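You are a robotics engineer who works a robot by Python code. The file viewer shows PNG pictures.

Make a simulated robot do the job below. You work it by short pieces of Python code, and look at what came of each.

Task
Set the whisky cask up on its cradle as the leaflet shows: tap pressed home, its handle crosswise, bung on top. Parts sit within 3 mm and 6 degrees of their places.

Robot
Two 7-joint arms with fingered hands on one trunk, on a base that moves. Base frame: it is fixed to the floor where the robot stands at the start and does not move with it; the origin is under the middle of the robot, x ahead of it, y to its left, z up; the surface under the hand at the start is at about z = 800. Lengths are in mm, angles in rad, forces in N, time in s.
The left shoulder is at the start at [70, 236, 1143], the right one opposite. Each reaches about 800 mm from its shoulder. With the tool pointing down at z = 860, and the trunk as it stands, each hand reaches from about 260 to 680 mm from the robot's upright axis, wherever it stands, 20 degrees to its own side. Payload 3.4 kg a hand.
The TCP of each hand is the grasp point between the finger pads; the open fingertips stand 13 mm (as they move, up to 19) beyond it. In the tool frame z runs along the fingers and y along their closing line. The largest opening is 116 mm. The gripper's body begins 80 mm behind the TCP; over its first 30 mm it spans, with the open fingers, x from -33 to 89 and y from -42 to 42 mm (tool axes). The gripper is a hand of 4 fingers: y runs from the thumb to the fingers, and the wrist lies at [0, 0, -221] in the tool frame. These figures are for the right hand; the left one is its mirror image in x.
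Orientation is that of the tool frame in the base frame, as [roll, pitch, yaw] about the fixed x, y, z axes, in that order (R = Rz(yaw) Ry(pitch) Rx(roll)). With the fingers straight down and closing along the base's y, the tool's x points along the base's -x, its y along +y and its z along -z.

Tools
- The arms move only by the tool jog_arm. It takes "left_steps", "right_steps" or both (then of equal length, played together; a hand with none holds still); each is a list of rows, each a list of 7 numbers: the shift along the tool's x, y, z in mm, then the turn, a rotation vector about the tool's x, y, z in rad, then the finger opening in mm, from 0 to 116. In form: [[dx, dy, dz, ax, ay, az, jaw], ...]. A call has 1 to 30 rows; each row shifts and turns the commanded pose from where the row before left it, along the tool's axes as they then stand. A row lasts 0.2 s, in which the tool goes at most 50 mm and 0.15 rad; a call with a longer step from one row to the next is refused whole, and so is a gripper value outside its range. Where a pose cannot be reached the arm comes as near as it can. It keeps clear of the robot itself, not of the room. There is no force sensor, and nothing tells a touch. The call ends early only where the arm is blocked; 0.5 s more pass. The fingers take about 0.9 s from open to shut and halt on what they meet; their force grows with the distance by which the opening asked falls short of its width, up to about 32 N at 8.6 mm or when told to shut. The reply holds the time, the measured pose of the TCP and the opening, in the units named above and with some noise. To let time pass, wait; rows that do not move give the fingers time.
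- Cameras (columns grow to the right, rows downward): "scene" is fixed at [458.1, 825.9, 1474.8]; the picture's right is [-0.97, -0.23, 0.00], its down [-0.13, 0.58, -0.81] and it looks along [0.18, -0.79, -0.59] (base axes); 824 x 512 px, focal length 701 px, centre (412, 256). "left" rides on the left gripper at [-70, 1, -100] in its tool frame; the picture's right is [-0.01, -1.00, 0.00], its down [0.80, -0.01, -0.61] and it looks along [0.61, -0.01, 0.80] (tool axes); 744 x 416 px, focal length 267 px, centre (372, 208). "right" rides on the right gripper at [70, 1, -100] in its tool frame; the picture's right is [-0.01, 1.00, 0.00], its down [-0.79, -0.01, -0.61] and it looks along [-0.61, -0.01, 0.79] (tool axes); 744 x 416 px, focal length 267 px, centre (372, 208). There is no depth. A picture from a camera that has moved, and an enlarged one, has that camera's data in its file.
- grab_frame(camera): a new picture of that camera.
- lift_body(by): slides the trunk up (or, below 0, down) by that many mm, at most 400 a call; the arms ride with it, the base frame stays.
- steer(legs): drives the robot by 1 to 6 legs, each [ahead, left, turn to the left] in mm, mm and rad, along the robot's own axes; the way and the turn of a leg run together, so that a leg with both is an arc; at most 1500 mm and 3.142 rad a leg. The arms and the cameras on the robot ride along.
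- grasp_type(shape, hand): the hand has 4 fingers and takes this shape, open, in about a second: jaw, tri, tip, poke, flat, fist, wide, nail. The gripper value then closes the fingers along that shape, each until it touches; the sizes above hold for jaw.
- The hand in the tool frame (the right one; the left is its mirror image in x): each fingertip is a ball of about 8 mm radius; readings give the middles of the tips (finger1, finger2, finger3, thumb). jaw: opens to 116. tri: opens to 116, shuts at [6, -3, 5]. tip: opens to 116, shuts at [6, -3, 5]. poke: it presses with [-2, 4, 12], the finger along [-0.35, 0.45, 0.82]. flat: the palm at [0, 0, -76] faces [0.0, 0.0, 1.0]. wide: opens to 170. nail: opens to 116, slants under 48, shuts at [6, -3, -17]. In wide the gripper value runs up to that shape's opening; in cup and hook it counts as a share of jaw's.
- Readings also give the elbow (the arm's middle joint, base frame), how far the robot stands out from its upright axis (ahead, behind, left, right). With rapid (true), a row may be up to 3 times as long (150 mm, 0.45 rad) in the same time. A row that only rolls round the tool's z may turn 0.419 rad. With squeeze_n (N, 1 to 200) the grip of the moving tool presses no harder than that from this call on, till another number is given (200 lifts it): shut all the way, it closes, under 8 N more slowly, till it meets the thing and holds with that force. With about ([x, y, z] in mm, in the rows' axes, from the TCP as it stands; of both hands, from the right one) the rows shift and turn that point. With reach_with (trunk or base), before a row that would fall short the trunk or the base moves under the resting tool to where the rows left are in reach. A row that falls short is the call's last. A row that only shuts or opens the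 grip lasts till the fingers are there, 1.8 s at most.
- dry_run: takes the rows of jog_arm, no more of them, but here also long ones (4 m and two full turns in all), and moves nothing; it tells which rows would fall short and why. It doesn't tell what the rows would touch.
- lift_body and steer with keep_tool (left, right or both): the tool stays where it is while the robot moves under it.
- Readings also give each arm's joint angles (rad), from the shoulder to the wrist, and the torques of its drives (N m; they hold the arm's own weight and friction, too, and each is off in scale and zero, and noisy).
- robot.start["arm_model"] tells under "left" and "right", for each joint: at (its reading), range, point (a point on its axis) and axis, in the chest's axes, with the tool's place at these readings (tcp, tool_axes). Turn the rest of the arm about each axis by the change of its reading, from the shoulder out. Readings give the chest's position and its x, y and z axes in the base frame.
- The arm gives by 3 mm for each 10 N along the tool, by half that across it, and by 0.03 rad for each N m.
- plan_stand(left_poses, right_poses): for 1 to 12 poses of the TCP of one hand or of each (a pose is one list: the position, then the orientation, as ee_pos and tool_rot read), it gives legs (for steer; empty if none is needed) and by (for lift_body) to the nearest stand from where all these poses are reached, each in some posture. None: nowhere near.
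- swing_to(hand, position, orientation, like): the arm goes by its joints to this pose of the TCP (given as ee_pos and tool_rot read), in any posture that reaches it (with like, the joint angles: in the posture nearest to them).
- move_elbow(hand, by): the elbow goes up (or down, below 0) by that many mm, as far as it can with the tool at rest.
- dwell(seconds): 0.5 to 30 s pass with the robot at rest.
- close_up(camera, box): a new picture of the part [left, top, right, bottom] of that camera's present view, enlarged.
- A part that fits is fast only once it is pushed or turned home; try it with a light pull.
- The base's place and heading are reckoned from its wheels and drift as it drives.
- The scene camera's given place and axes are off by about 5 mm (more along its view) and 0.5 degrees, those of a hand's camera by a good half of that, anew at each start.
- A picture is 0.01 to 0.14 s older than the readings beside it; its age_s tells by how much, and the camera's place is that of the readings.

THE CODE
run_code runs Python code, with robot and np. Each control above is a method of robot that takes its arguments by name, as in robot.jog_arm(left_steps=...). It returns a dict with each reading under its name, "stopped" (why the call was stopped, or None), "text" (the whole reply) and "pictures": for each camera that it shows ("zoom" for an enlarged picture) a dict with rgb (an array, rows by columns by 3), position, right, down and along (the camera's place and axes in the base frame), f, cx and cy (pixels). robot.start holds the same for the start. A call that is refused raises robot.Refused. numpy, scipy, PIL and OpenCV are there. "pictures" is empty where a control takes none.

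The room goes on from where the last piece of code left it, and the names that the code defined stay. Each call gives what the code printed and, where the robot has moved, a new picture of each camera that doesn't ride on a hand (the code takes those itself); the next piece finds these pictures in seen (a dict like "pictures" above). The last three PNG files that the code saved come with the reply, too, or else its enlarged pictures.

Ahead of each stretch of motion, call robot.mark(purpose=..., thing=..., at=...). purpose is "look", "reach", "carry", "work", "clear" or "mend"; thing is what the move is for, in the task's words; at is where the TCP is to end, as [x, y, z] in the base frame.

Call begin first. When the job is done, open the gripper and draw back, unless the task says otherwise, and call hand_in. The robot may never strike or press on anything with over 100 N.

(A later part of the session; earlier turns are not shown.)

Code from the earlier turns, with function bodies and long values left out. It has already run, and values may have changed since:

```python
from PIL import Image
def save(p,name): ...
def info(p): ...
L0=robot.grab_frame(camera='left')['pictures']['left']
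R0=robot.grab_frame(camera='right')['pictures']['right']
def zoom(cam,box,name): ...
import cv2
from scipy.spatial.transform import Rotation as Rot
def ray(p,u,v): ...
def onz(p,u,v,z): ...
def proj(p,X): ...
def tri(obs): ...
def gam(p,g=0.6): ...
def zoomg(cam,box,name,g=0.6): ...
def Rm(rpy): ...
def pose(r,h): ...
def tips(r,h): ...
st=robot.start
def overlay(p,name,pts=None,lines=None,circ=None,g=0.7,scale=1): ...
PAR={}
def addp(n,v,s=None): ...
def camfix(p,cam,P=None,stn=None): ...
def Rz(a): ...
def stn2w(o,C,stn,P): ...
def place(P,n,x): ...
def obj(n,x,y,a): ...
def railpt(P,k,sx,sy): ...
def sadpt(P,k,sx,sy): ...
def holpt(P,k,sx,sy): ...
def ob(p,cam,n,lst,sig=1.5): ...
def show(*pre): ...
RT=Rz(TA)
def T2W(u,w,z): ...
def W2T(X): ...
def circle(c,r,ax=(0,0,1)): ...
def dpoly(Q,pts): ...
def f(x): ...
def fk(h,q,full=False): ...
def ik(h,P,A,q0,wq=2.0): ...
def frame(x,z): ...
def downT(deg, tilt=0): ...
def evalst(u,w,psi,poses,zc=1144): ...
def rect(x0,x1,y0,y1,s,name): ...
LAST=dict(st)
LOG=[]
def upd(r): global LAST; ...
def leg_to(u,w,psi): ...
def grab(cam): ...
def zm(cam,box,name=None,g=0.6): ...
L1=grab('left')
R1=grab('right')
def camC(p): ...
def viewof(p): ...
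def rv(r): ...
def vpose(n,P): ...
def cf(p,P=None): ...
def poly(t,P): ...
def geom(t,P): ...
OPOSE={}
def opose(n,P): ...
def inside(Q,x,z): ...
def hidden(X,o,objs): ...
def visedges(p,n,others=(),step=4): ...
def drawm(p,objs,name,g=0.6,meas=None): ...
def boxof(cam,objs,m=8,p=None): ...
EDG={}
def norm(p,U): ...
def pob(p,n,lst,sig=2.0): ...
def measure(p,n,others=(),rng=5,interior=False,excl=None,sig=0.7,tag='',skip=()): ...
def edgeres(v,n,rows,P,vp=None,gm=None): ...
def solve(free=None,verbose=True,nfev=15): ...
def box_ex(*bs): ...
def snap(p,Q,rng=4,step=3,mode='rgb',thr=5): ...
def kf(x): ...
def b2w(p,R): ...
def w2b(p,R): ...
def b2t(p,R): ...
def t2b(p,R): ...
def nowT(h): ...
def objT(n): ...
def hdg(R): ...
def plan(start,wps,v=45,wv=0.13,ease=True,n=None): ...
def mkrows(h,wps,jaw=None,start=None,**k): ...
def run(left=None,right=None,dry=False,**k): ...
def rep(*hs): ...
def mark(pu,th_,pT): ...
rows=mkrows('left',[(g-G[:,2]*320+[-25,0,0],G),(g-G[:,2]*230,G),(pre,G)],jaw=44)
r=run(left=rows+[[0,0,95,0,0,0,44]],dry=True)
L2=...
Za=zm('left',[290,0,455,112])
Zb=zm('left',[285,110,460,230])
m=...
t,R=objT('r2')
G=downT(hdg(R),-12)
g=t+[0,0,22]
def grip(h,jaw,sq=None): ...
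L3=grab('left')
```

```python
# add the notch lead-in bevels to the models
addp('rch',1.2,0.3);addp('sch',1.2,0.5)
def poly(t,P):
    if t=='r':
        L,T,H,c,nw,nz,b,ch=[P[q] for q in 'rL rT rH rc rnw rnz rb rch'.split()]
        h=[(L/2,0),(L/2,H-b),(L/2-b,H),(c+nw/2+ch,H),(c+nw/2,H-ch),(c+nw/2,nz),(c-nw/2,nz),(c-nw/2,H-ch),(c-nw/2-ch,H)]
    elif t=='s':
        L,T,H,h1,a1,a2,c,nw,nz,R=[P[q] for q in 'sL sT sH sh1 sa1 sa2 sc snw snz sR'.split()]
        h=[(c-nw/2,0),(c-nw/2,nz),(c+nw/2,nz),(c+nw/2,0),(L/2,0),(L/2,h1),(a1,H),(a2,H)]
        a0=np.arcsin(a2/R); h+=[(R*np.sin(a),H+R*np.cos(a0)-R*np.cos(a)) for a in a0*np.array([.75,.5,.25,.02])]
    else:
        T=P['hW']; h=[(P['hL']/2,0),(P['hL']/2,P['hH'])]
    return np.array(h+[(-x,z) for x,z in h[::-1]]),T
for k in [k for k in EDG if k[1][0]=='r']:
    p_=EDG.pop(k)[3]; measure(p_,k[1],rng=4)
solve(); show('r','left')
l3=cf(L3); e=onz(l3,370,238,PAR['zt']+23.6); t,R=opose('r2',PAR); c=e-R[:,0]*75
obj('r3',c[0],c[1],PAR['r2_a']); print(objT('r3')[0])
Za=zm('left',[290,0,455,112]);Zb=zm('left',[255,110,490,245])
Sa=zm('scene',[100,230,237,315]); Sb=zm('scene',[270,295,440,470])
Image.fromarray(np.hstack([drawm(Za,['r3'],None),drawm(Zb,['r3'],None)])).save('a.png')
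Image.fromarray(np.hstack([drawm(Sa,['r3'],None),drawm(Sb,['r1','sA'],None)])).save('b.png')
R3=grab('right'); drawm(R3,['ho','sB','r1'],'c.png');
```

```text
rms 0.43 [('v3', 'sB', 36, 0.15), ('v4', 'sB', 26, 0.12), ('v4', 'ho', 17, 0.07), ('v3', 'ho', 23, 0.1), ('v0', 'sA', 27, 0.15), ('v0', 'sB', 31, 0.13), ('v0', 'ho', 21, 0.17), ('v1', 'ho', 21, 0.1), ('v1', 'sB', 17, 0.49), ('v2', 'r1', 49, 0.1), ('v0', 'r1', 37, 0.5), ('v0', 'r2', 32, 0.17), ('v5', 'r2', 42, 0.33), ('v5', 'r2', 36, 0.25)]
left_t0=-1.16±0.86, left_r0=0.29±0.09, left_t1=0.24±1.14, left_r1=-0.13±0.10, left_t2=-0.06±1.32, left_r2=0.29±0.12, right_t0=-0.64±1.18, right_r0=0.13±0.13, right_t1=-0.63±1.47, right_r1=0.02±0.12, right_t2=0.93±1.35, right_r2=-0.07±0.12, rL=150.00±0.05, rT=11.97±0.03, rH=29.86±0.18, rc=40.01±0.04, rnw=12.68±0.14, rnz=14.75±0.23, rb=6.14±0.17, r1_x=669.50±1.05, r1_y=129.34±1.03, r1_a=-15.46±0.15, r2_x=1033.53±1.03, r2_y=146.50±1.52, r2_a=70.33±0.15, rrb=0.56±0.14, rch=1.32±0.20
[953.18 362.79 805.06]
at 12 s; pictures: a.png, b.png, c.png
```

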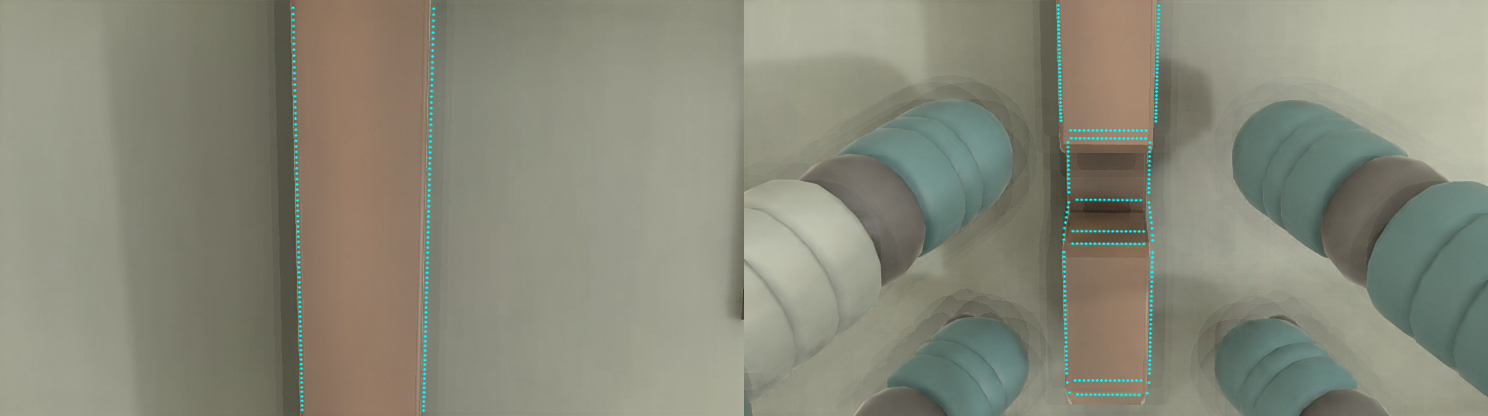

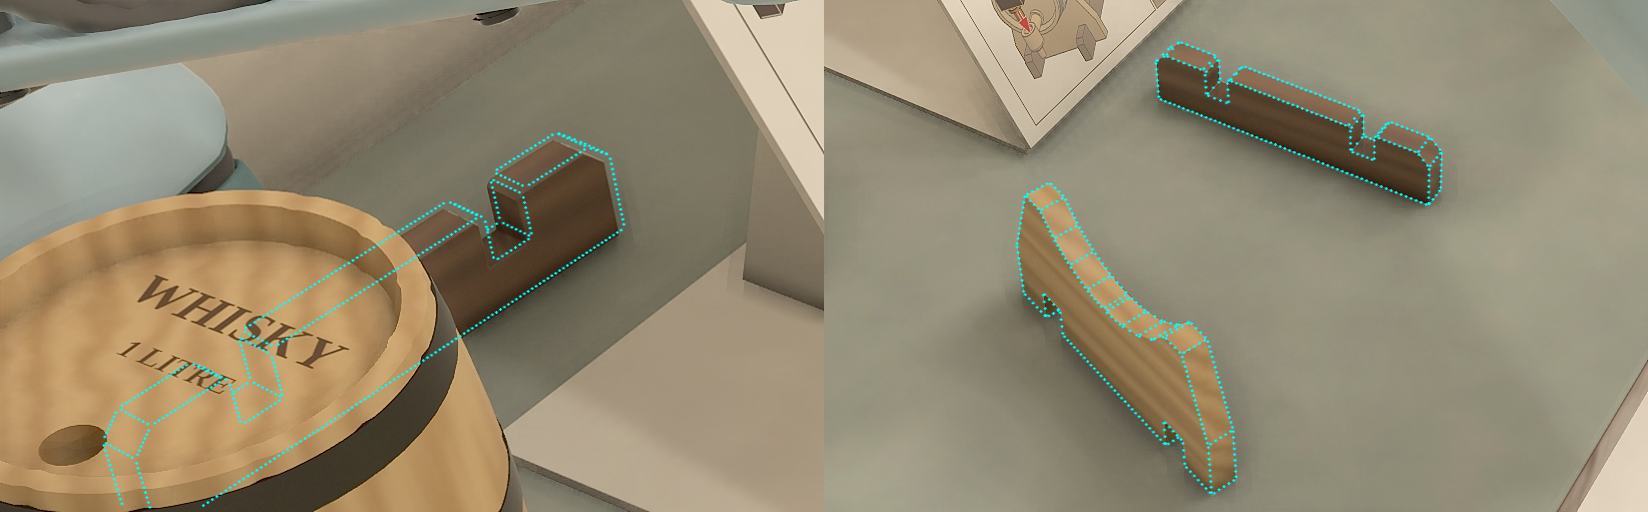

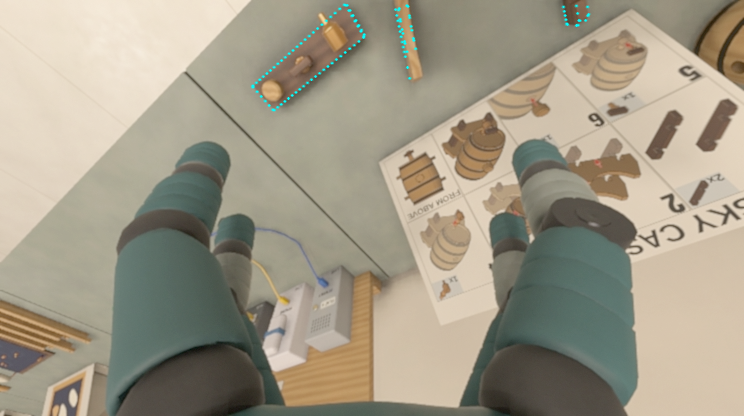

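```python
for it in range(2):
    m=[measure(z,'r3',rng=10 if it==0 else 4) for z in (Za,Zb)]+[measure(Sa,'r3',rng=8 if it==0 else 4,excl=box_ex((0,0,410,512),(0,280,470,512)))]; solve(verbose=it)
show('left','zt','r3','st1')
t,R=objT('r3'); G=downT(hdg(R),-13); g=t+[0,0,22]+R[:,0]*2; print(g,hdg(R))
rows=mkrows('left',[(g,G)],jaw=30,v=25); r=run(left=rows,dry=True)
if 'every row' in r['text']:
    mark('mend','second rail',g); run(left=rows); rep('left')
    L3=grab('left'); drawm(L3,['r3'],'a.png')
```

```text
rms 0.45 [('v3', 'ho', 23, 0.08), ('v0', 'sA', 27, 0.16), ('v0', 'sB', 31, 0.19), ('v0', 'ho', 21, 0.2), ('v1', 'ho', 21, 0.1), ('v1', 'sB', 17, 0.53), ('v2', 'r1', 49, 0.13), ('v0', 'r1', 37, 0.47), ('v0', 'r2', 32, 0.14), ('v5', 'r2', 42, 0.36), ('v5', 'r2', 36, 0.35), ('v6', 'r3', 12, 0.2), ('v6', 'r3', 38, 0.31), ('v2', 'r3', 25, 0.16)]
left_t0=-0.34±0.81, left_r0=0.34±0.09, left_t1=0.66±1.05, left_r1=-0.16±0.10, left_t2=-0.21±1.30, left_r2=0.29±0.12, zt=805.35±1.45, st1_x=-3.83±1.25, st1_y=-9.06±1.36, st1_a=-0.53±0.10, r3_x=1015.78±1.03, r3_y=94.83±1.45, r3_a=70.26±0.17
[953.   366.5  827.35] 85.85870522024116
4 rows: every row is in reach
left fingertips at the last pose, as now bent (base frame): [[1035.0, 83.0, 827.0], [1048.0, 118.0, 819.0], [1004.0, 133.0, 818.0], [992.0, 99.0, 827.0]]
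["left joints allow a turn about the tool's z of: [0.349, -5.585]"]
left T [952.29 366.5  828.5 ] hdg 85.89 x [0.07, 0.973, -0.219] z [-0.009, -0.219, -0.976] grip 29.1 
   q [ 1.09  0.64 -1.41  0.76 -1.55  1.07 -2.58] tq [12.7   2.38  5.02  1.08  0.1   0.    0.06] elbow [ 719.  579. 1159.]
t 13.3 chest z 1265.0
at 13 s; pictures: scene, a.png
```

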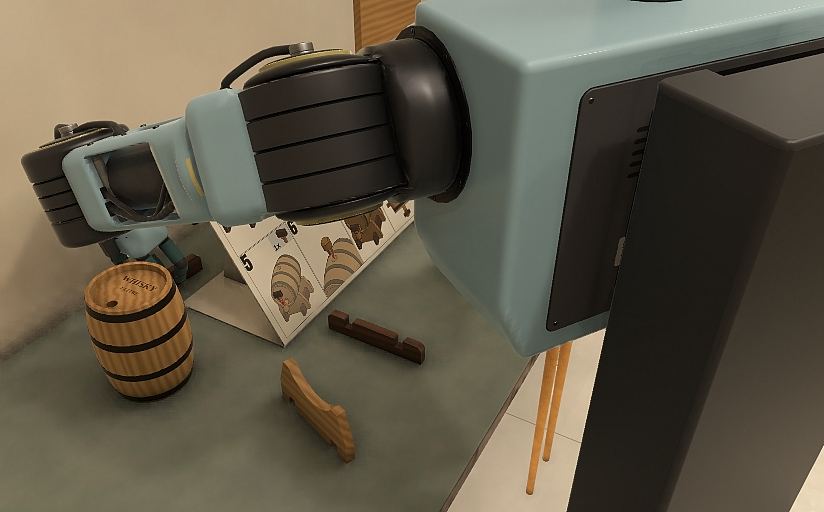

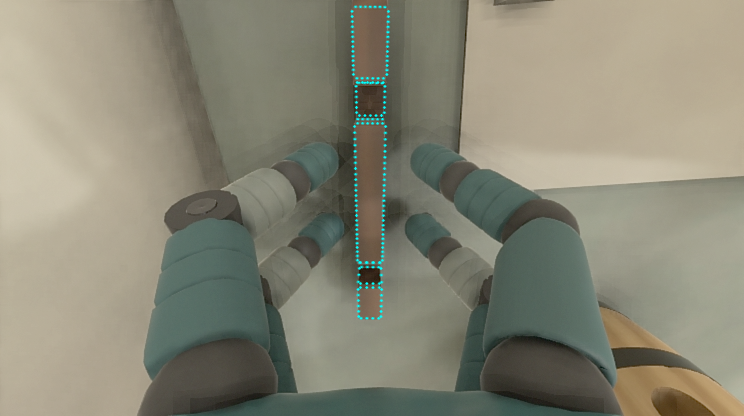

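```python
Za=zm('left',[290,0,455,112]);Zb=zm('left',[255,110,490,245]);Zc=zm('left',[280,230,460,335])
for it in range(2):
    m=[measure(z,'r3',rng=6 if it==0 else 4) for z in (Za,Zb,Zc)]; solve(verbose=it)
show('left','zt','r3','st1','rH','rn')
MNT={'left':[],'right':[]}
def addm(h,r_,p):
    pp,R=pose(r_,h); MNT[h].append(np.r_[R.T@(np.array(p['position'])-pp),Rot.from_matrix(R.T@camC(p)).as_quat(canonical=True)])
addm('left',st,L0);addm('left',LOG[1],L1);addm('left',LOG[2],L2);addm('left',LAST,L3);addm('right',st,R0);addm('right',LOG[1],R1);addm('right',LOG[3],R3);addm('right',LAST,grab('right'))
print(np.array(MNT['left']).round(4).tolist(),np.array(MNT['right']).round(4).tolist(),sep='\n')
run(left=[[0,1.8,0.8,0,0,0,22],[0,0,0,0,0,0,0]],squeeze_n=20); rep('left'); print(LAST['left_fingertips'])
L4=grab('left'); addm('left',LAST,L4); drawm(L4,['r3'],'a.png');
```

```text
rms 0.47 [('v0', 'ho', 21, 0.22), ('v1', 'ho', 21, 0.11), ('v1', 'sB', 17, 0.53), ('v2', 'r1', 49, 0.12), ('v0', 'r1', 37, 0.47), ('v0', 'r2', 32, 0.12), ('v5', 'r2', 42, 0.4), ('v5', 'r2', 36, 0.34), ('v6', 'r3', 12, 0.21), ('v6', 'r3', 38, 0.33), ('v2', 'r3', 25, 0.18), ('v8', 'r3', 28, 0.46), ('v8', 'r3', 18, 0.38), ('v8', 'r3', 45, 0.42)]
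left_t0=-0.41±0.79, left_r0=0.31±0.08, left_t1=0.41±1.02, left_r1=-0.17±0.09, left_t2=-0.26±1.29, left_r2=0.28±0.12, zt=805.36±1.45, rH=29.87±0.16, rnw=12.78±0.13, rnz=14.75±0.19, st1_x=-3.91±1.23, st1_y=-8.94±1.33, st1_a=-0.53±0.10, r3_x=1015.88±0.99, r3_y=94.98±1.44, r3_a=70.24±0.16
[[-68.4995, 0.3998, -100.4375, -0.2246, 0.2269, -0.6734, 0.6668], [-68.5158, 0.4512, -100.7746, -0.2235, 0.227, -0.6734, 0.6671], [-70.6928, -0.7988, -99.2947, -0.2252, 0.2275, -0.6732, 0.6665], [-70.9809, -0.1156, -99.77, -0.2254, 0.2279, -0.6725, 0.6671]]
[[70.8979, 1.0717, -99.4285, -0.2248, -0.2286, 0.6733, 0.6663], [70.8413, 3.2411, -98.6566, -0.2256, -0.2275, 0.6715, 0.6681], [71.0988, 1.7367, -99.357, -0.2254, -0.2273, 0.6724, 0.6674], [71.0988, 1.7367, -99.357, -0.2255, -0.2273, 0.6724, 0.6674]]
["left joints allow a turn about the tool's z of: [0.349, -5.585]"]
left T [954.26 366.94 826.3 ] hdg 85.89 x [0.07, 0.973, -0.22] z [-0.009, -0.22, -0.975] grip 7.5 
   q [ 1.09  0.62 -1.4   0.74 -1.55  1.07 -2.59] tq [12.75  3.21  4.84  1.16  0.07  0.05  0.05] elbow [ 722.  579. 1157.]
t 14.9 chest z 1264.5
[[-18.8, 11.8, 4.8], [18.6, 10.6, 3.4], [19.7, -11.3, 3.5], [-18.5, -10.5, 3.2]]
at 15 s; pictures: scene, a.png
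```

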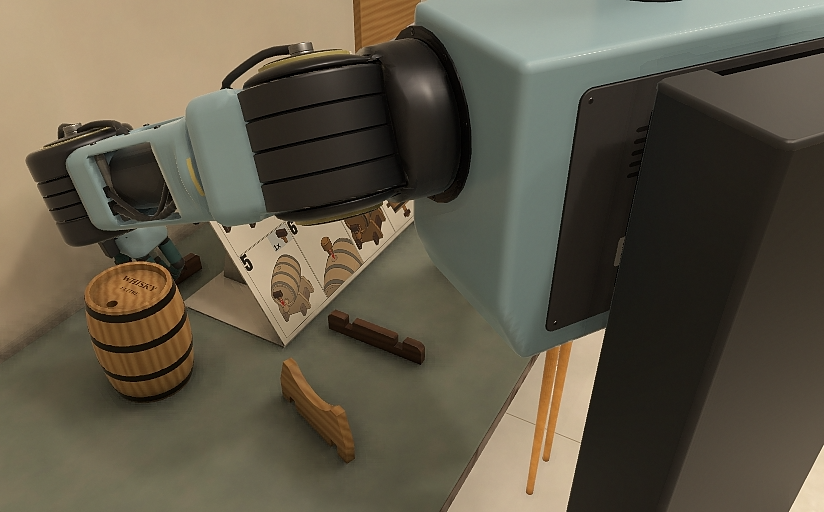

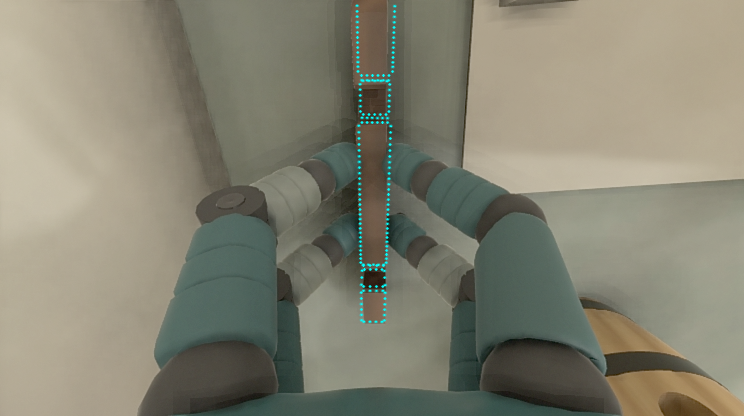

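```python
Za=zm('left',[280,0,470,125]);Zb=zm('left',[265,110,480,245]);Zc=zm('left',[280,230,460,335]); Sa=zm('scene',[100,230,237,315])
Image.fromarray(np.vstack([np.hstack([gam(Za),gam(Zb)]),np.hstack([gam(Zc),drawm(Sa,['r3'],None)[40:456,40:784]])])).save('a.png')
```

```text
at 15 s; pictures: a.png
```

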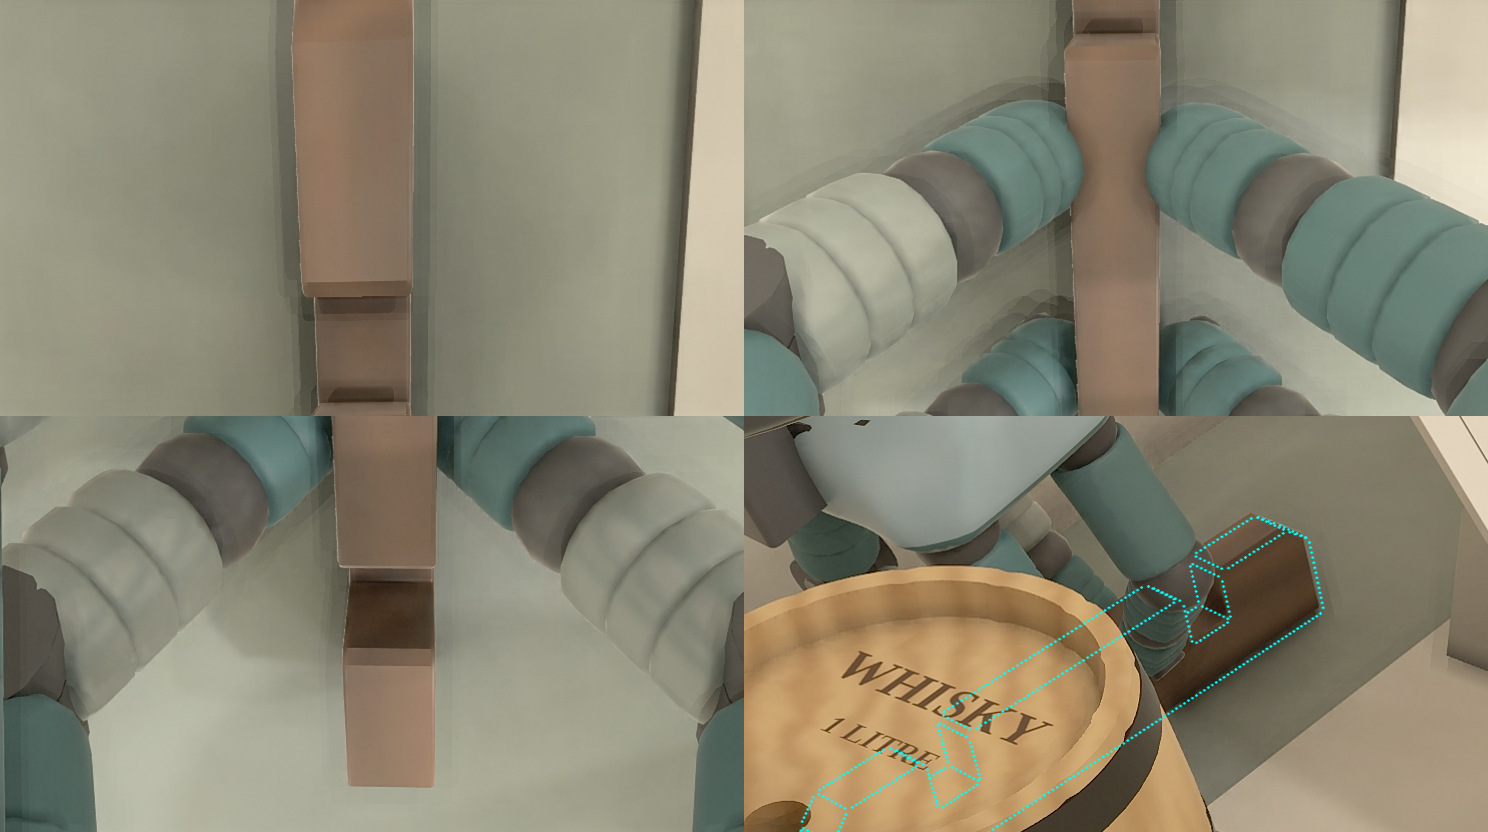

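```python
p0,G0=nowT('left'); t1,Rr1=objT('r1'); Gp=downT(180+hdg(Rr1),-13); gp=t1+Rr1@[-2,-90,22]; print(gp)
wps=[(p0+[0,3,40],G0),(p0-G0[:,2]*200+[-3,0,0],G0),([915,420,1125],downT(100,-13)),([810,345,1110],downT(135,-13)),([680,255,990],downT(172,-13)),(gp+[0,0,70],Gp),(gp+[0,0,18],Gp)]
rows=mkrows('left',wps,jaw=0); r=run(left=rows,dry=True); print(plan(nowT('left'),wps)[1].round())
```

```text
[608.53 214.05 827.36]
25 rows: every row is in reach
left fingertips at the last pose, as now bent (base frame): [[670.0, 59.0, 846.0], [634.0, 67.0, 839.0], [628.0, 46.0, 839.0], [664.0, 37.0, 847.0]]
[[ 954.  367.  826.]
 [ 954.  368.  848.]
 [ 954.  373.  886.]
 [ 954.  383.  924.]
 [ 954.  396.  962.]
 [ 953.  407.  999.]
 [ 952.  413. 1038.]
 [ 940.  417. 1086.]
 [ 922.  420. 1121.]
 [ 906.  418. 1125.]
 [ 888.  410. 1124.]
 [ 869.  395. 1121.]
 [ 849.  377. 1118.]
 [ 828.  359. 1114.]
 [ 807.  343. 1109.]
 [ 785.  327. 1099.]
 [ 763.  311. 1081.]
 [ 740.  295. 1057.]
 [ 716.  279. 1032.]
 [ 693.  263. 1005.]
 [ 670.  249.  980.]
 [ 640.  232.  952.]
 [ 616.  218.  922.]
 [ 609.  214.  889.]
 [ 609.  214.  860.]
 [ 609.  214.  845.]]
at 15 s; pictures: scene
```

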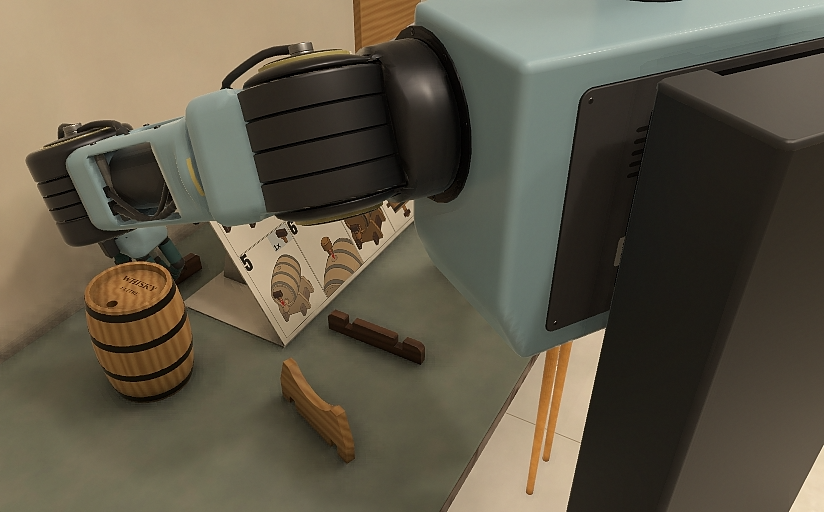

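```python
wps=[(p0+[0,3,40],G0),(p0-G0[:,2]*200+[-3,0,0],G0),([915,420,1130],downT(100,-13)),([795,345,1130],downT(132,-13)),([665,255,990],downT(172,-13)),(gp+[0,0,70],Gp),(gp+[0,0,15],Gp)]
rows=mkrows('left',wps,jaw=0); r=run(left=rows,dry=True)
if 'every row' in r['text']:
    mark('carry','second rail',gp); run(left=rows); rep('left')
    L5=grab('left'); addm('left',LAST,L5); drawm(L5,['r1','sA','sB'],'a.png')
```

```text
25 rows: every row is in reach
left fingertips at the last pose, as now bent (base frame): [[670.0, 58.0, 843.0], [634.0, 67.0, 836.0], [628.0, 46.0, 836.0], [664.0, 37.0, 844.0]]
["left joints allow a turn about the tool's z of: [3.84, -2.793]"]
left T [608.51 212.95 845.4 ] hdg 179.91 x [-0.975, 0.002, -0.223] z [0.223, 0.001, -0.975] grip 7.6 
   q [ 1.18  0.23 -1.81  1.7  -2.19  1.44  0.62] tq [ 9.72 -0.75  6.12  1.94 -0.35  0.25 -0.02] elbow [ 696.  471. 1150.]
t 20.9 chest z 1258.2
at 21 s; pictures: scene, a.png
```

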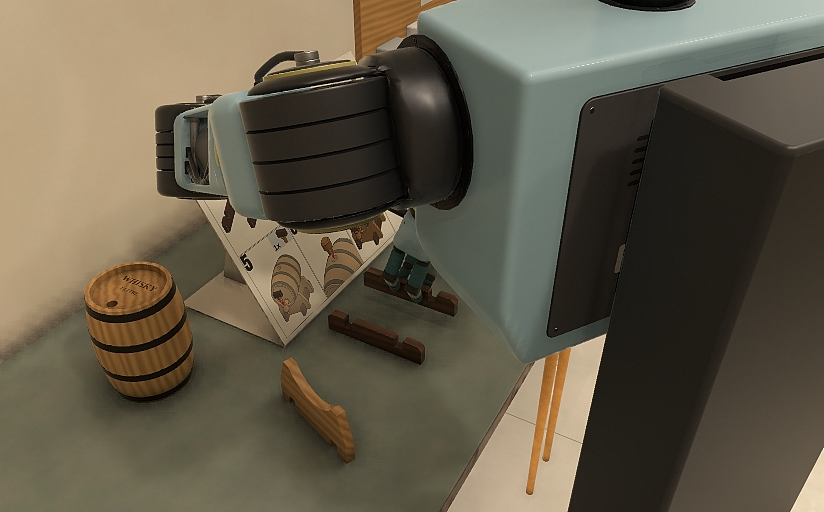

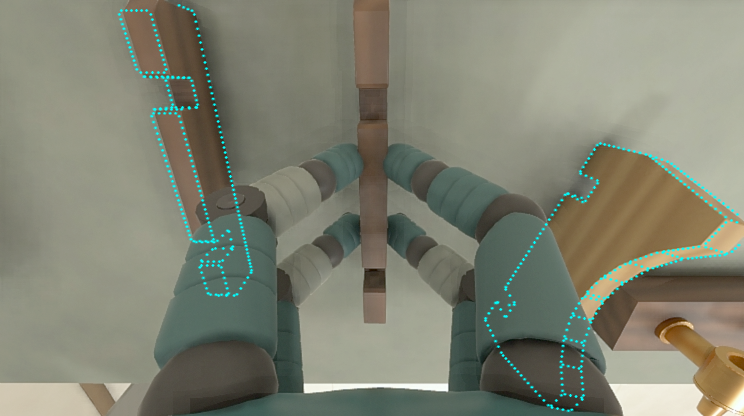

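```python
def freeobj(n,tT,RT_,sp=3,sr=0.06):
    t=RT@np.array(tT,float); R=RT@RT_
    for i in range(3): addp(f'{n}_t{i}',0,sp); addp(f'{n}_r{i}',0,sr)
    OPOSE[n]=lambda P,t=t,R=R,n=n:(t+R@np.array([P[f'{n}_t{i}'] for i in range(3)]),R@rv([P[f'{n}_r{i}'] for i in range(3)]))
def rel(a,b):
    ta,Ra=opose(a,PAR);tb,Rb=opose(b,PAR); return Ra.T@(tb-ta),np.degrees(Rot.from_matrix(Ra.T@Rb).as_rotvec())
def fingermask(p,grow=7):
    im=cv2.GaussianBlur(np.asarray(p['rgb']).astype(np.float32),(0,0),1.5); teal=(im[...,1]>im[...,0]*1.25+3)
    m=cv2.dilate(teal.astype(np.uint8),np.ones((2*grow+1,)*2,np.uint8))>0
    return lambda U:m[np.clip(U[:,1].astype(int),0,m.shape[0]-1),np.clip(U[:,0].astype(int),0,m.shape[1]-1)]
def either(*fs): return lambda U:np.any([f(U) for f in fs],0)
def fbox(p,full,*bs):  # exclusion boxes given in full-frame pixels
    def f(U):
        V=norm(p,U)*full['f']+[full['cx'],full['cy']]; return box_ex(*bs)(V)
    return f
def sheet(ims,name,cols=2):
    H=max(i.shape[0] for i in ims);W=max(i.shape[1] for i in ims); ims=[np.pad(i,((0,H-i.shape[0]),(0,W-i.shape[1]),(0,0))) for i in ims]
    while len(ims)%cols: ims.append(np.zeros_like(ims[0]))
    Image.fromarray(np.vstack([np.hstack(ims[i:i+cols]) for i in range(0,len(ims),cols)])).save(name)
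p,G=nowT('left'); Rh=Rz(np.radians(hdg(G))); freeobj('rh',p-[0,0,20.5]-Rh[:,0]*2,Rh)
Za=zm('left',[280,0,470,125]);Zb=zm('left',[265,110,480,245]);Zc=zm('left',[280,230,460,335]); Zd=zm('left',[70,0,290,125]);Ze=zm('left',[90,100,290,215]); Zf=zm('left',[530,130,744,300]); Sa=zm('scene',[320,255,490,370])
sheet([drawm(Za,['rh'],None),drawm(Zc,['rh'],None),drawm(Zd,['r1'],None),drawm(Sa,['rh','r1'],None)],'a.png')
```

```text
at 21 s; pictures: a.png
```

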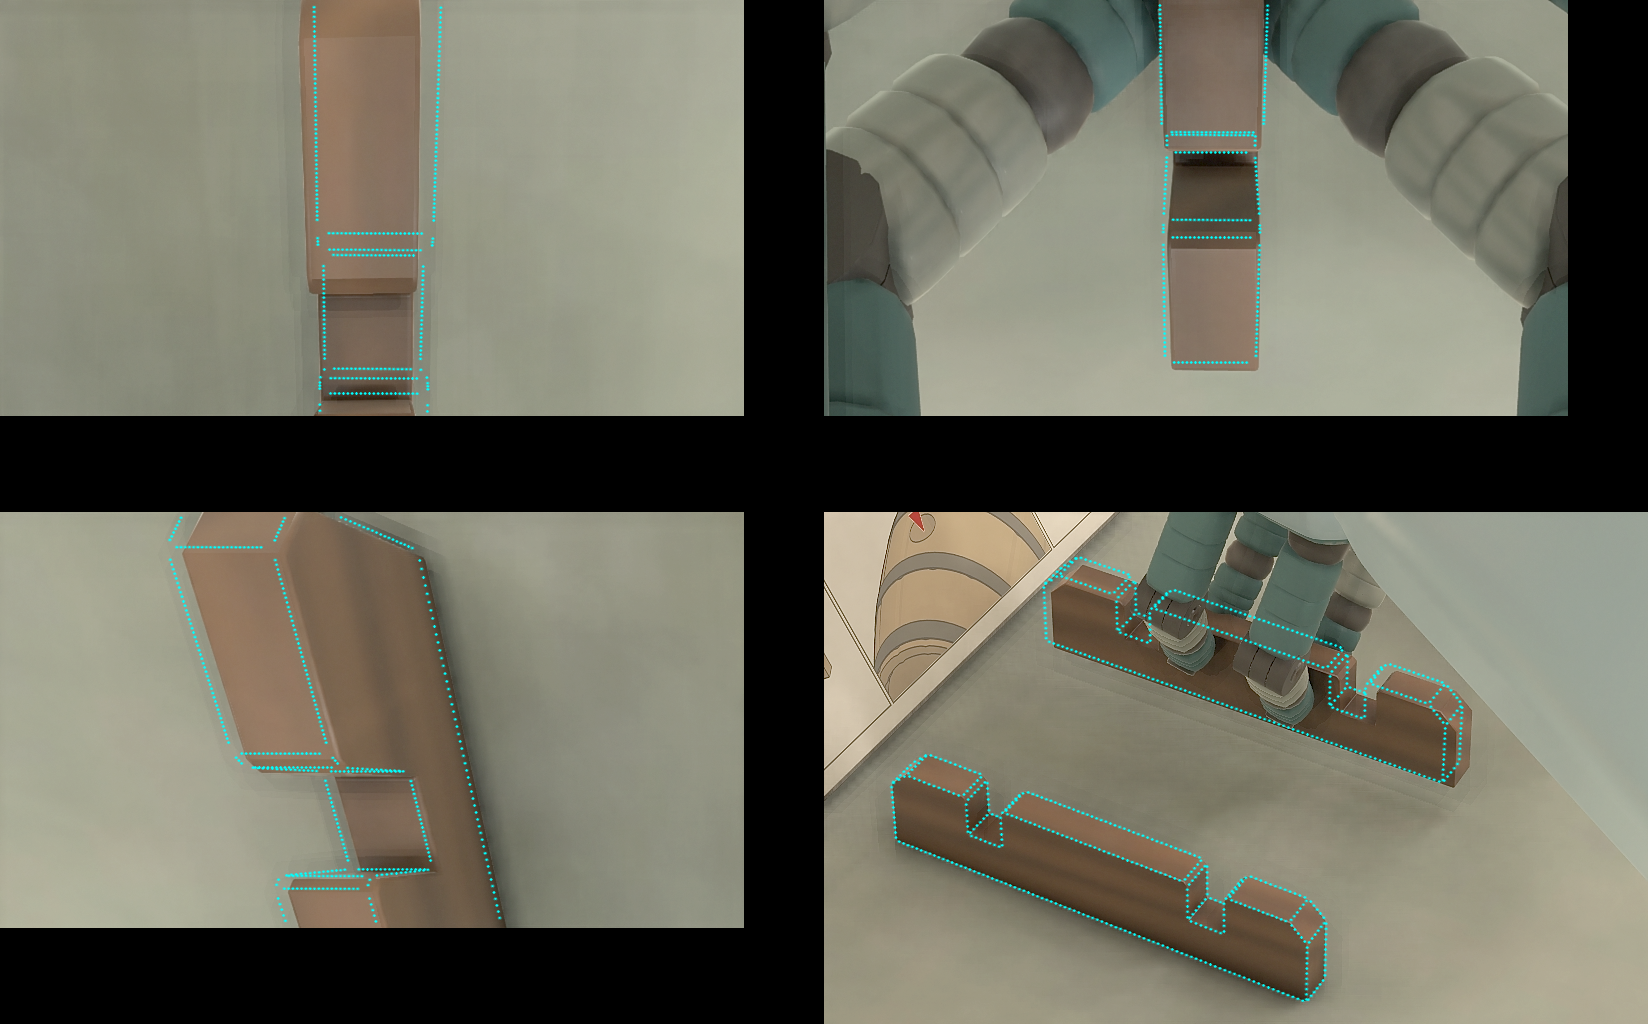

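```python
PAR['rh_t0']=2.5
def sph(z,rng): return rng
J=[(Za,'rh',None),(Zb,'rh',fingermask(Zb)),(Zc,'rh',fingermask(Zc)),(Sa,'rh',box_ex((310,0,395,180),(405,0,510,230),(390,0,570,135))),(Zd,'r1',None),(Ze,'r1',fbox(Ze,L5,(190,180,300,416))),(Sa,'r1',None),(Zf,'sB',either(fingermask(Zf),fbox(Zf,L5,(470,190,560,416),(560,270,744,416))))]
for it,rng in enumerate((16,8,4)):
    m=[measure(z,n,rng=rng,excl=ex) for z,n,ex in J]; solve(verbose=it==2)
show('left','zt','rh','r1','st1','rH','rn'); print(rel('r1','rh'))
sheet([drawm(J[i][0],[J[i][1]],None,meas=m[i]) for i in (0,2,4,3)],'a.png')
```

```text
rms 0.46 [('v6', 'r3', 12, 0.32), ('v6', 'r3', 38, 0.38), ('v2', 'r3', 25, 0.23), ('v8', 'r3', 28, 0.55), ('v8', 'r3', 18, 0.47), ('v8', 'r3', 45, 0.45), ('v10', 'rh', 38, 0.22), ('v10', 'rh', 16, 0.19), ('v10', 'rh', 41, 0.11), ('v2', 'rh', 28, 0.16), ('v10', 'r1', 37, 0.18), ('v10', 'r1', 16, 0.16), ('v2', 'r1', 40, 0.09), ('v10', 'sB', 32, 0.15)]
left_t0=-0.10±0.58, left_r0=0.31±0.06, left_t1=0.38±0.68, left_r1=-0.17±0.08, left_t2=-0.59±1.13, left_r2=0.26±0.11, zt=805.41±1.24, rH=29.79±0.11, rnw=12.89±0.07, rnz=14.59±0.13, r1_x=669.96±0.79, r1_y=128.53±0.78, r1_a=-15.51±0.14, st1_x=-3.25±0.96, st1_y=-8.70±0.93, st1_a=-0.54±0.09, rh_t0=3.25±0.79, rh_r0=1.34±0.15, rh_t1=-0.07±0.78, rh_r1=0.30±0.10, rh_t2=-1.09±1.24, rh_r2=0.97±0.13
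(array([ -3.61, -90.93,  18.4 ]), array([   0.47,   -2.1 , -179.2 ]))
at 21 s; pictures: a.png
```

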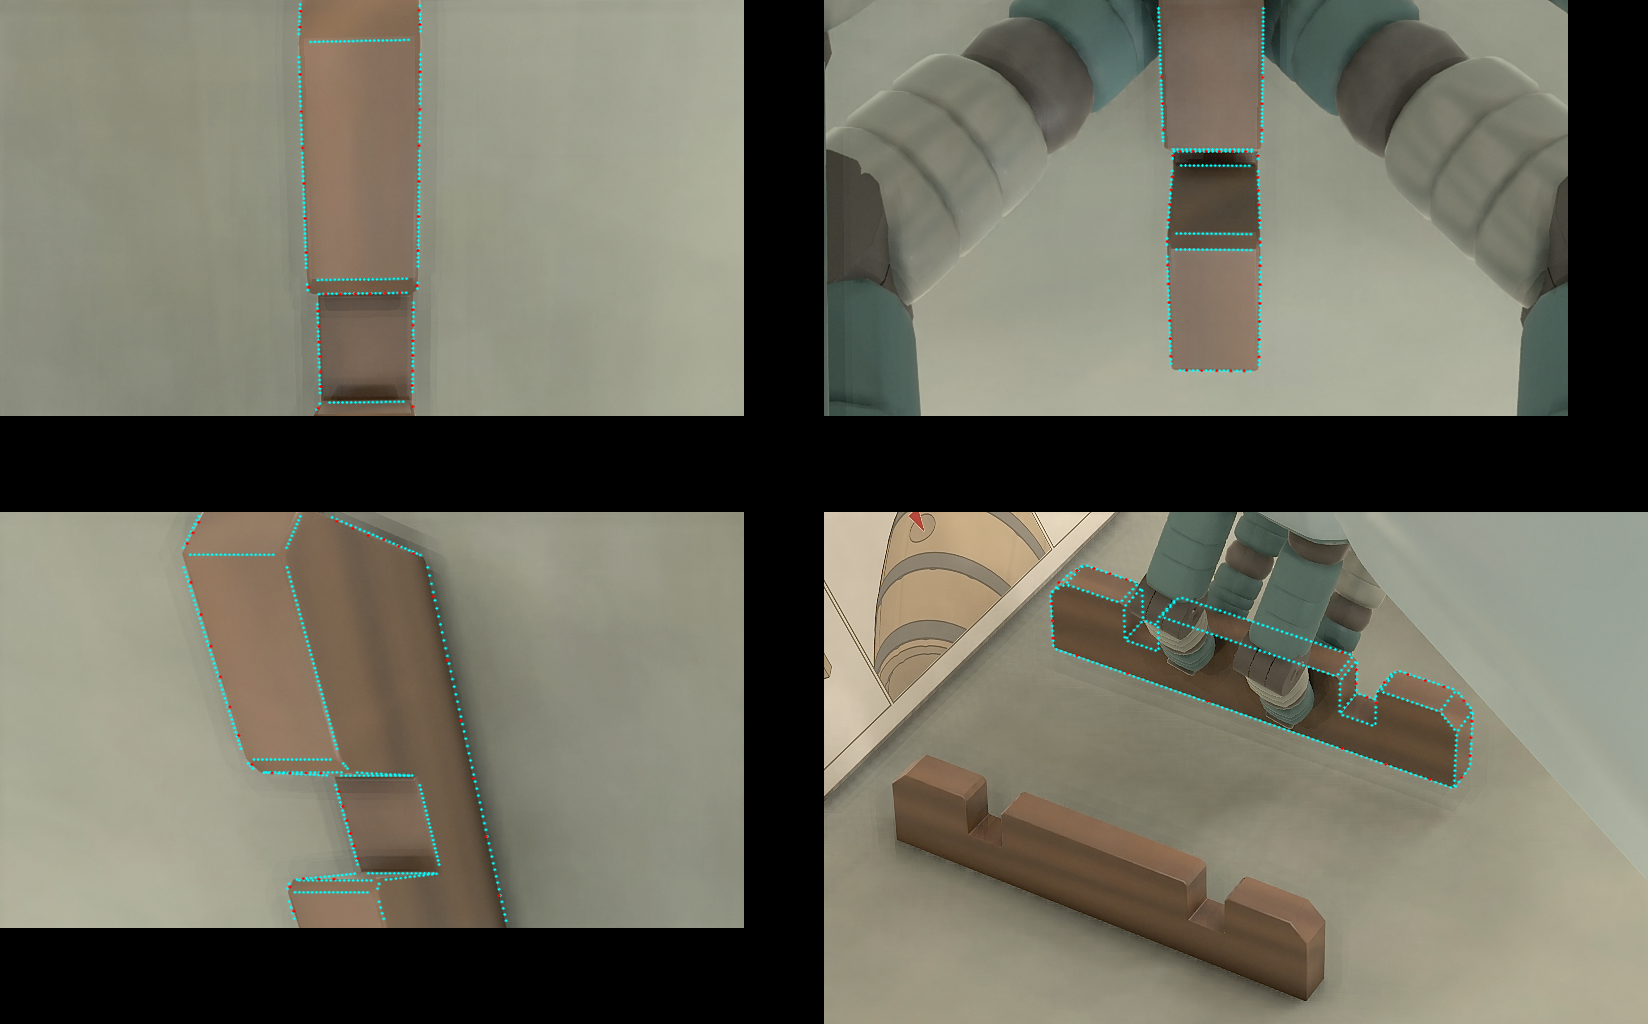

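```python
def tool_for(h,cur,des):
    p,G=nowT(h); D=des[1]@cur[1].T; return des[0]+D@(p-cur[0]),D@G
def inframe(n,t,R=np.eye(3)):
    a,A=objT(n); return a+A@np.array(t,float),A@R
F=Rz(np.pi)
def rel(a,b,R=np.eye(3)):
    ta,Ra=opose(a,PAR);tb,Rb=opose(b,PAR); return Ra.T@(tb-ta),np.degrees(Rot.from_matrix(Ra.T@Rb@R.T).as_rotvec())
des=inframe('r1',[0,-90,1.5],F); run(left=mkrows('left',[tool_for('left',objT('rh'),des)],n=2,ease=False)); rep('left')
freeobj('ri',*des)
L5=grab('left'); addm('left',LAST,L5)
def railviews(n):
    global J,m
    Za=zm('left',[280,0,470,125]);Zb=zm('left',[265,110,480,245]);Zc=zm('left',[280,230,460,335]); Zd=zm('left',[50,0,290,135]);Ze=zm('left',[70,100,290,225]); Sa=zm('scene',[320,262,490,370])
    J=[(Za,n,None),(Zb,n,fingermask(Zb)),(Zc,n,fingermask(Zc)),(Sa,n,box_ex((305,0,395,190),(400,0,510,240),(390,0,570,140))),(Zd,'r1',None),(Ze,'r1',fbox(Ze,L5,(175,180,300,416)))]
    for it,rng in enumerate((14,7,4)):
        m=[measure(z,k,rng=rng,excl=ex) for z,k,ex in J]; solve(verbose=it==2,free=None if it==2 else (n+'_',viewof(Za)+'_'))
    sheet([drawm(J[i][0],[J[i][1]],None,meas=m[i]) for i in (0,2,4,3)],'a.png')
railviews('ri'); print(rel('r1','ri',F))
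```

```text
["left joints allow a turn about the tool's z of: [3.665, -2.793]"]
left T [613.24 216.34 826.3 ] hdg 178.92 x [-0.977, 0.018, -0.214] z [0.215, 0.017, -0.977] grip 7.6 
   q [ 1.16  0.22 -1.83  1.64 -2.19  1.41  0.58] tq [ 9.69 -0.66  5.99  2.21 -0.33  0.25 -0.02] elbow [ 694.  472. 1142.]
t 21.8 chest z 1258.2
rms 0.47 [('v10', 'rh', 38, 0.22), ('v10', 'rh', 16, 0.19), ('v10', 'rh', 41, 0.11), ('v2', 'rh', 28, 0.12), ('v10', 'r1', 37, 0.16), ('v10', 'r1', 16, 0.14), ('v2', 'r1', 40, 0.1), ('v10', 'sB', 32, 0.16), ('v11', 'ri', 38, 0.38), ('v11', 'ri', 16, 0.39), ('v11', 'ri', 41, 0.15), ('v2', 'ri', 29, 0.11), ('v11', 'r1', 48, 0.38), ('v11', 'r1', 21, 0.12)]
(array([  0.76, -88.76,   0.68]), array([-0.49,  0.07,  0.07]))
at 22 s; pictures: scene, a.png
```

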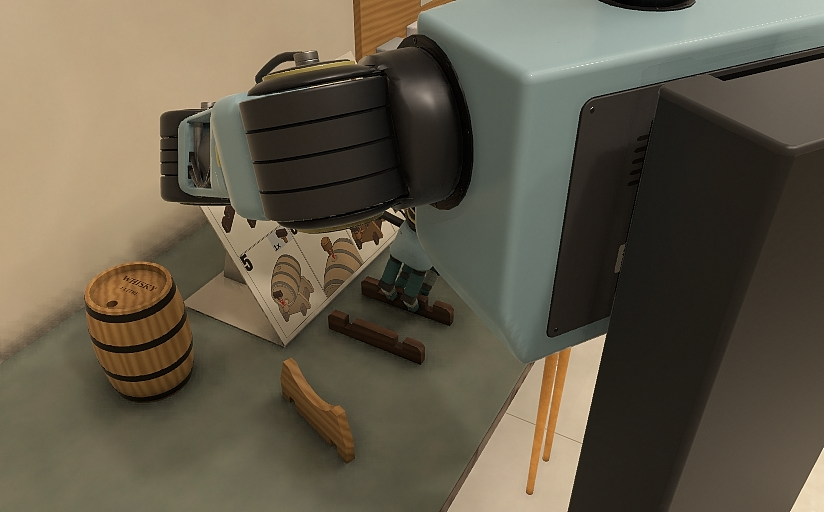

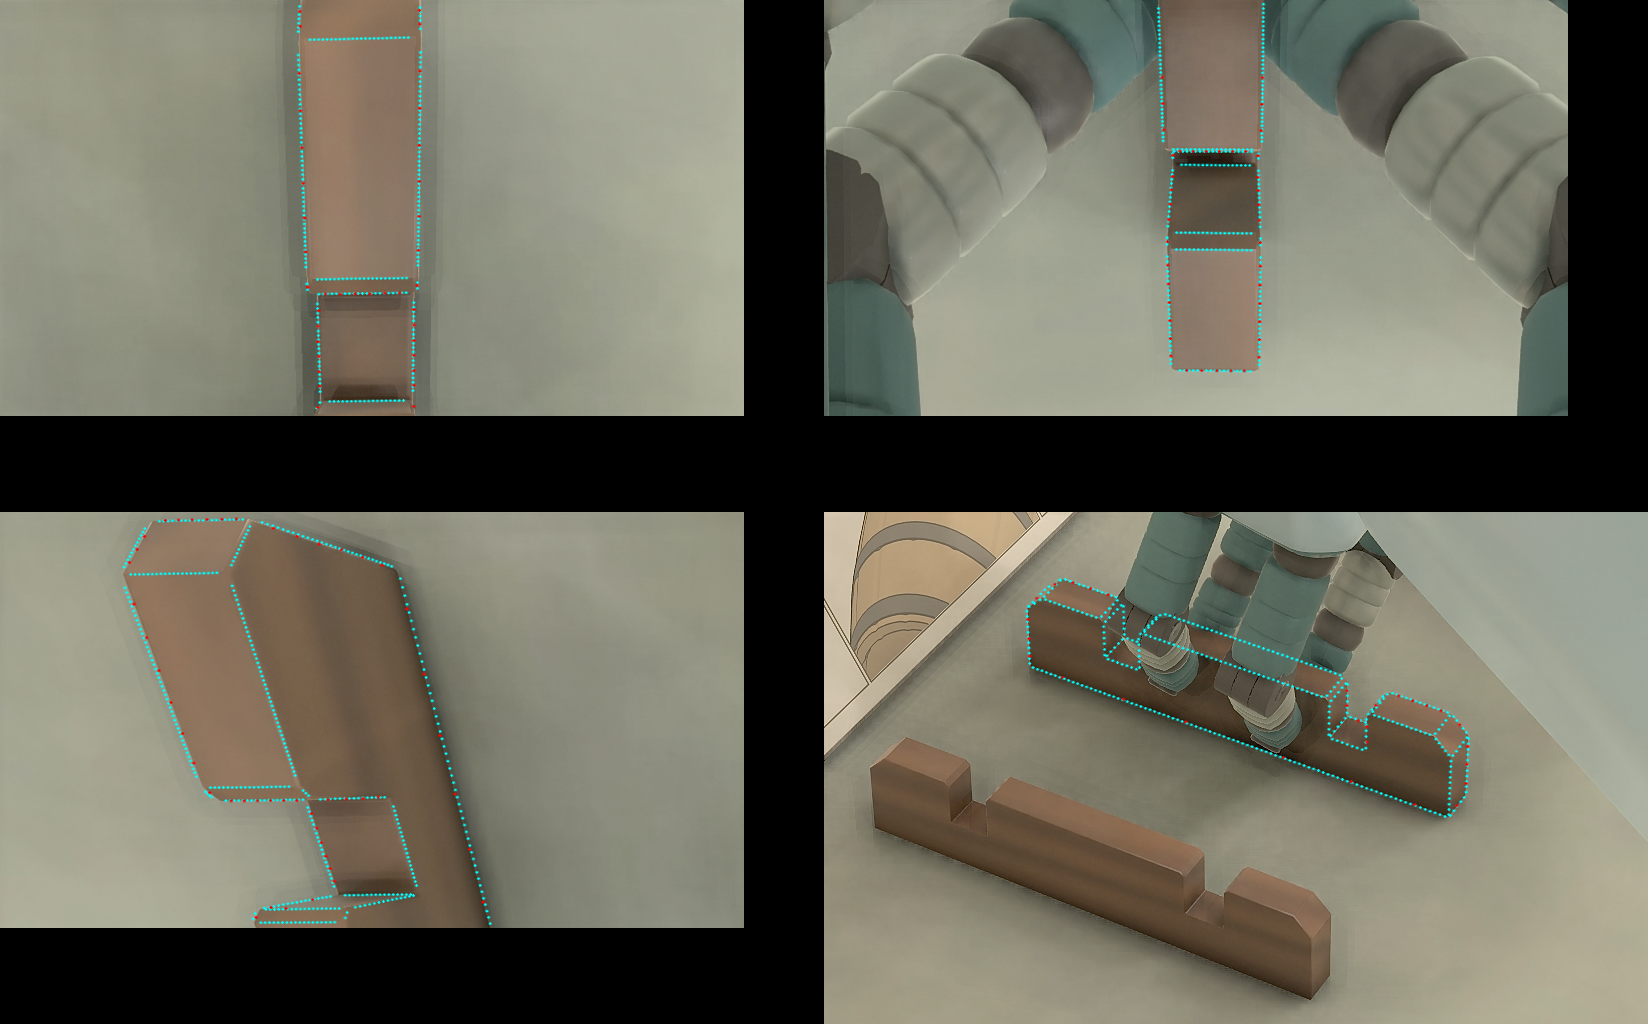

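```python
des=inframe('r1',[-0.1,-90.1,-0.1],F); run(left=mkrows('left',[tool_for('left',objT('ri'),des)],n=1,ease=False)); rep('left')
freeobj('rj',*des); L5=grab('left'); addm('left',LAST,L5)
railviews('rj'); print(rel('r1','rj',F))
```

```text
["left joints allow a turn about the tool's z of: [3.665, -2.793]"]
left T [611.13 214.45 825.4 ] hdg 178.75 x [-0.976, 0.021, -0.217] z [0.218, 0.029, -0.976] grip 7.6 
   q [ 1.16  0.2  -1.83  1.62 -2.19  1.42  0.57] tq [10.09 -1.65  6.45  1.76 -0.16  0.31 -0.02] elbow [ 688.  471. 1142.]
t 22.4 chest z 1258.2
rms 0.47 [('v2', 'r1', 40, 0.11), ('v10', 'sB', 32, 0.16), ('v11', 'ri', 38, 0.38), ('v11', 'ri', 16, 0.39), ('v11', 'ri', 41, 0.14), ('v2', 'ri', 29, 0.1), ('v11', 'r1', 48, 0.31), ('v11', 'r1', 21, 0.12), ('v12', 'rj', 38, 0.41), ('v12', 'rj', 16, 0.38), ('v12', 'rj', 41, 0.18), ('v2', 'rj', 29, 0.14), ('v12', 'r1', 42, 0.22), ('v12', 'r1', 19, 0.1)]
(array([ -0.34, -89.99,   0.1 ]), array([ 0.31, -0.06,  0.05]))
at 22 s; pictures: scene, a.png
```

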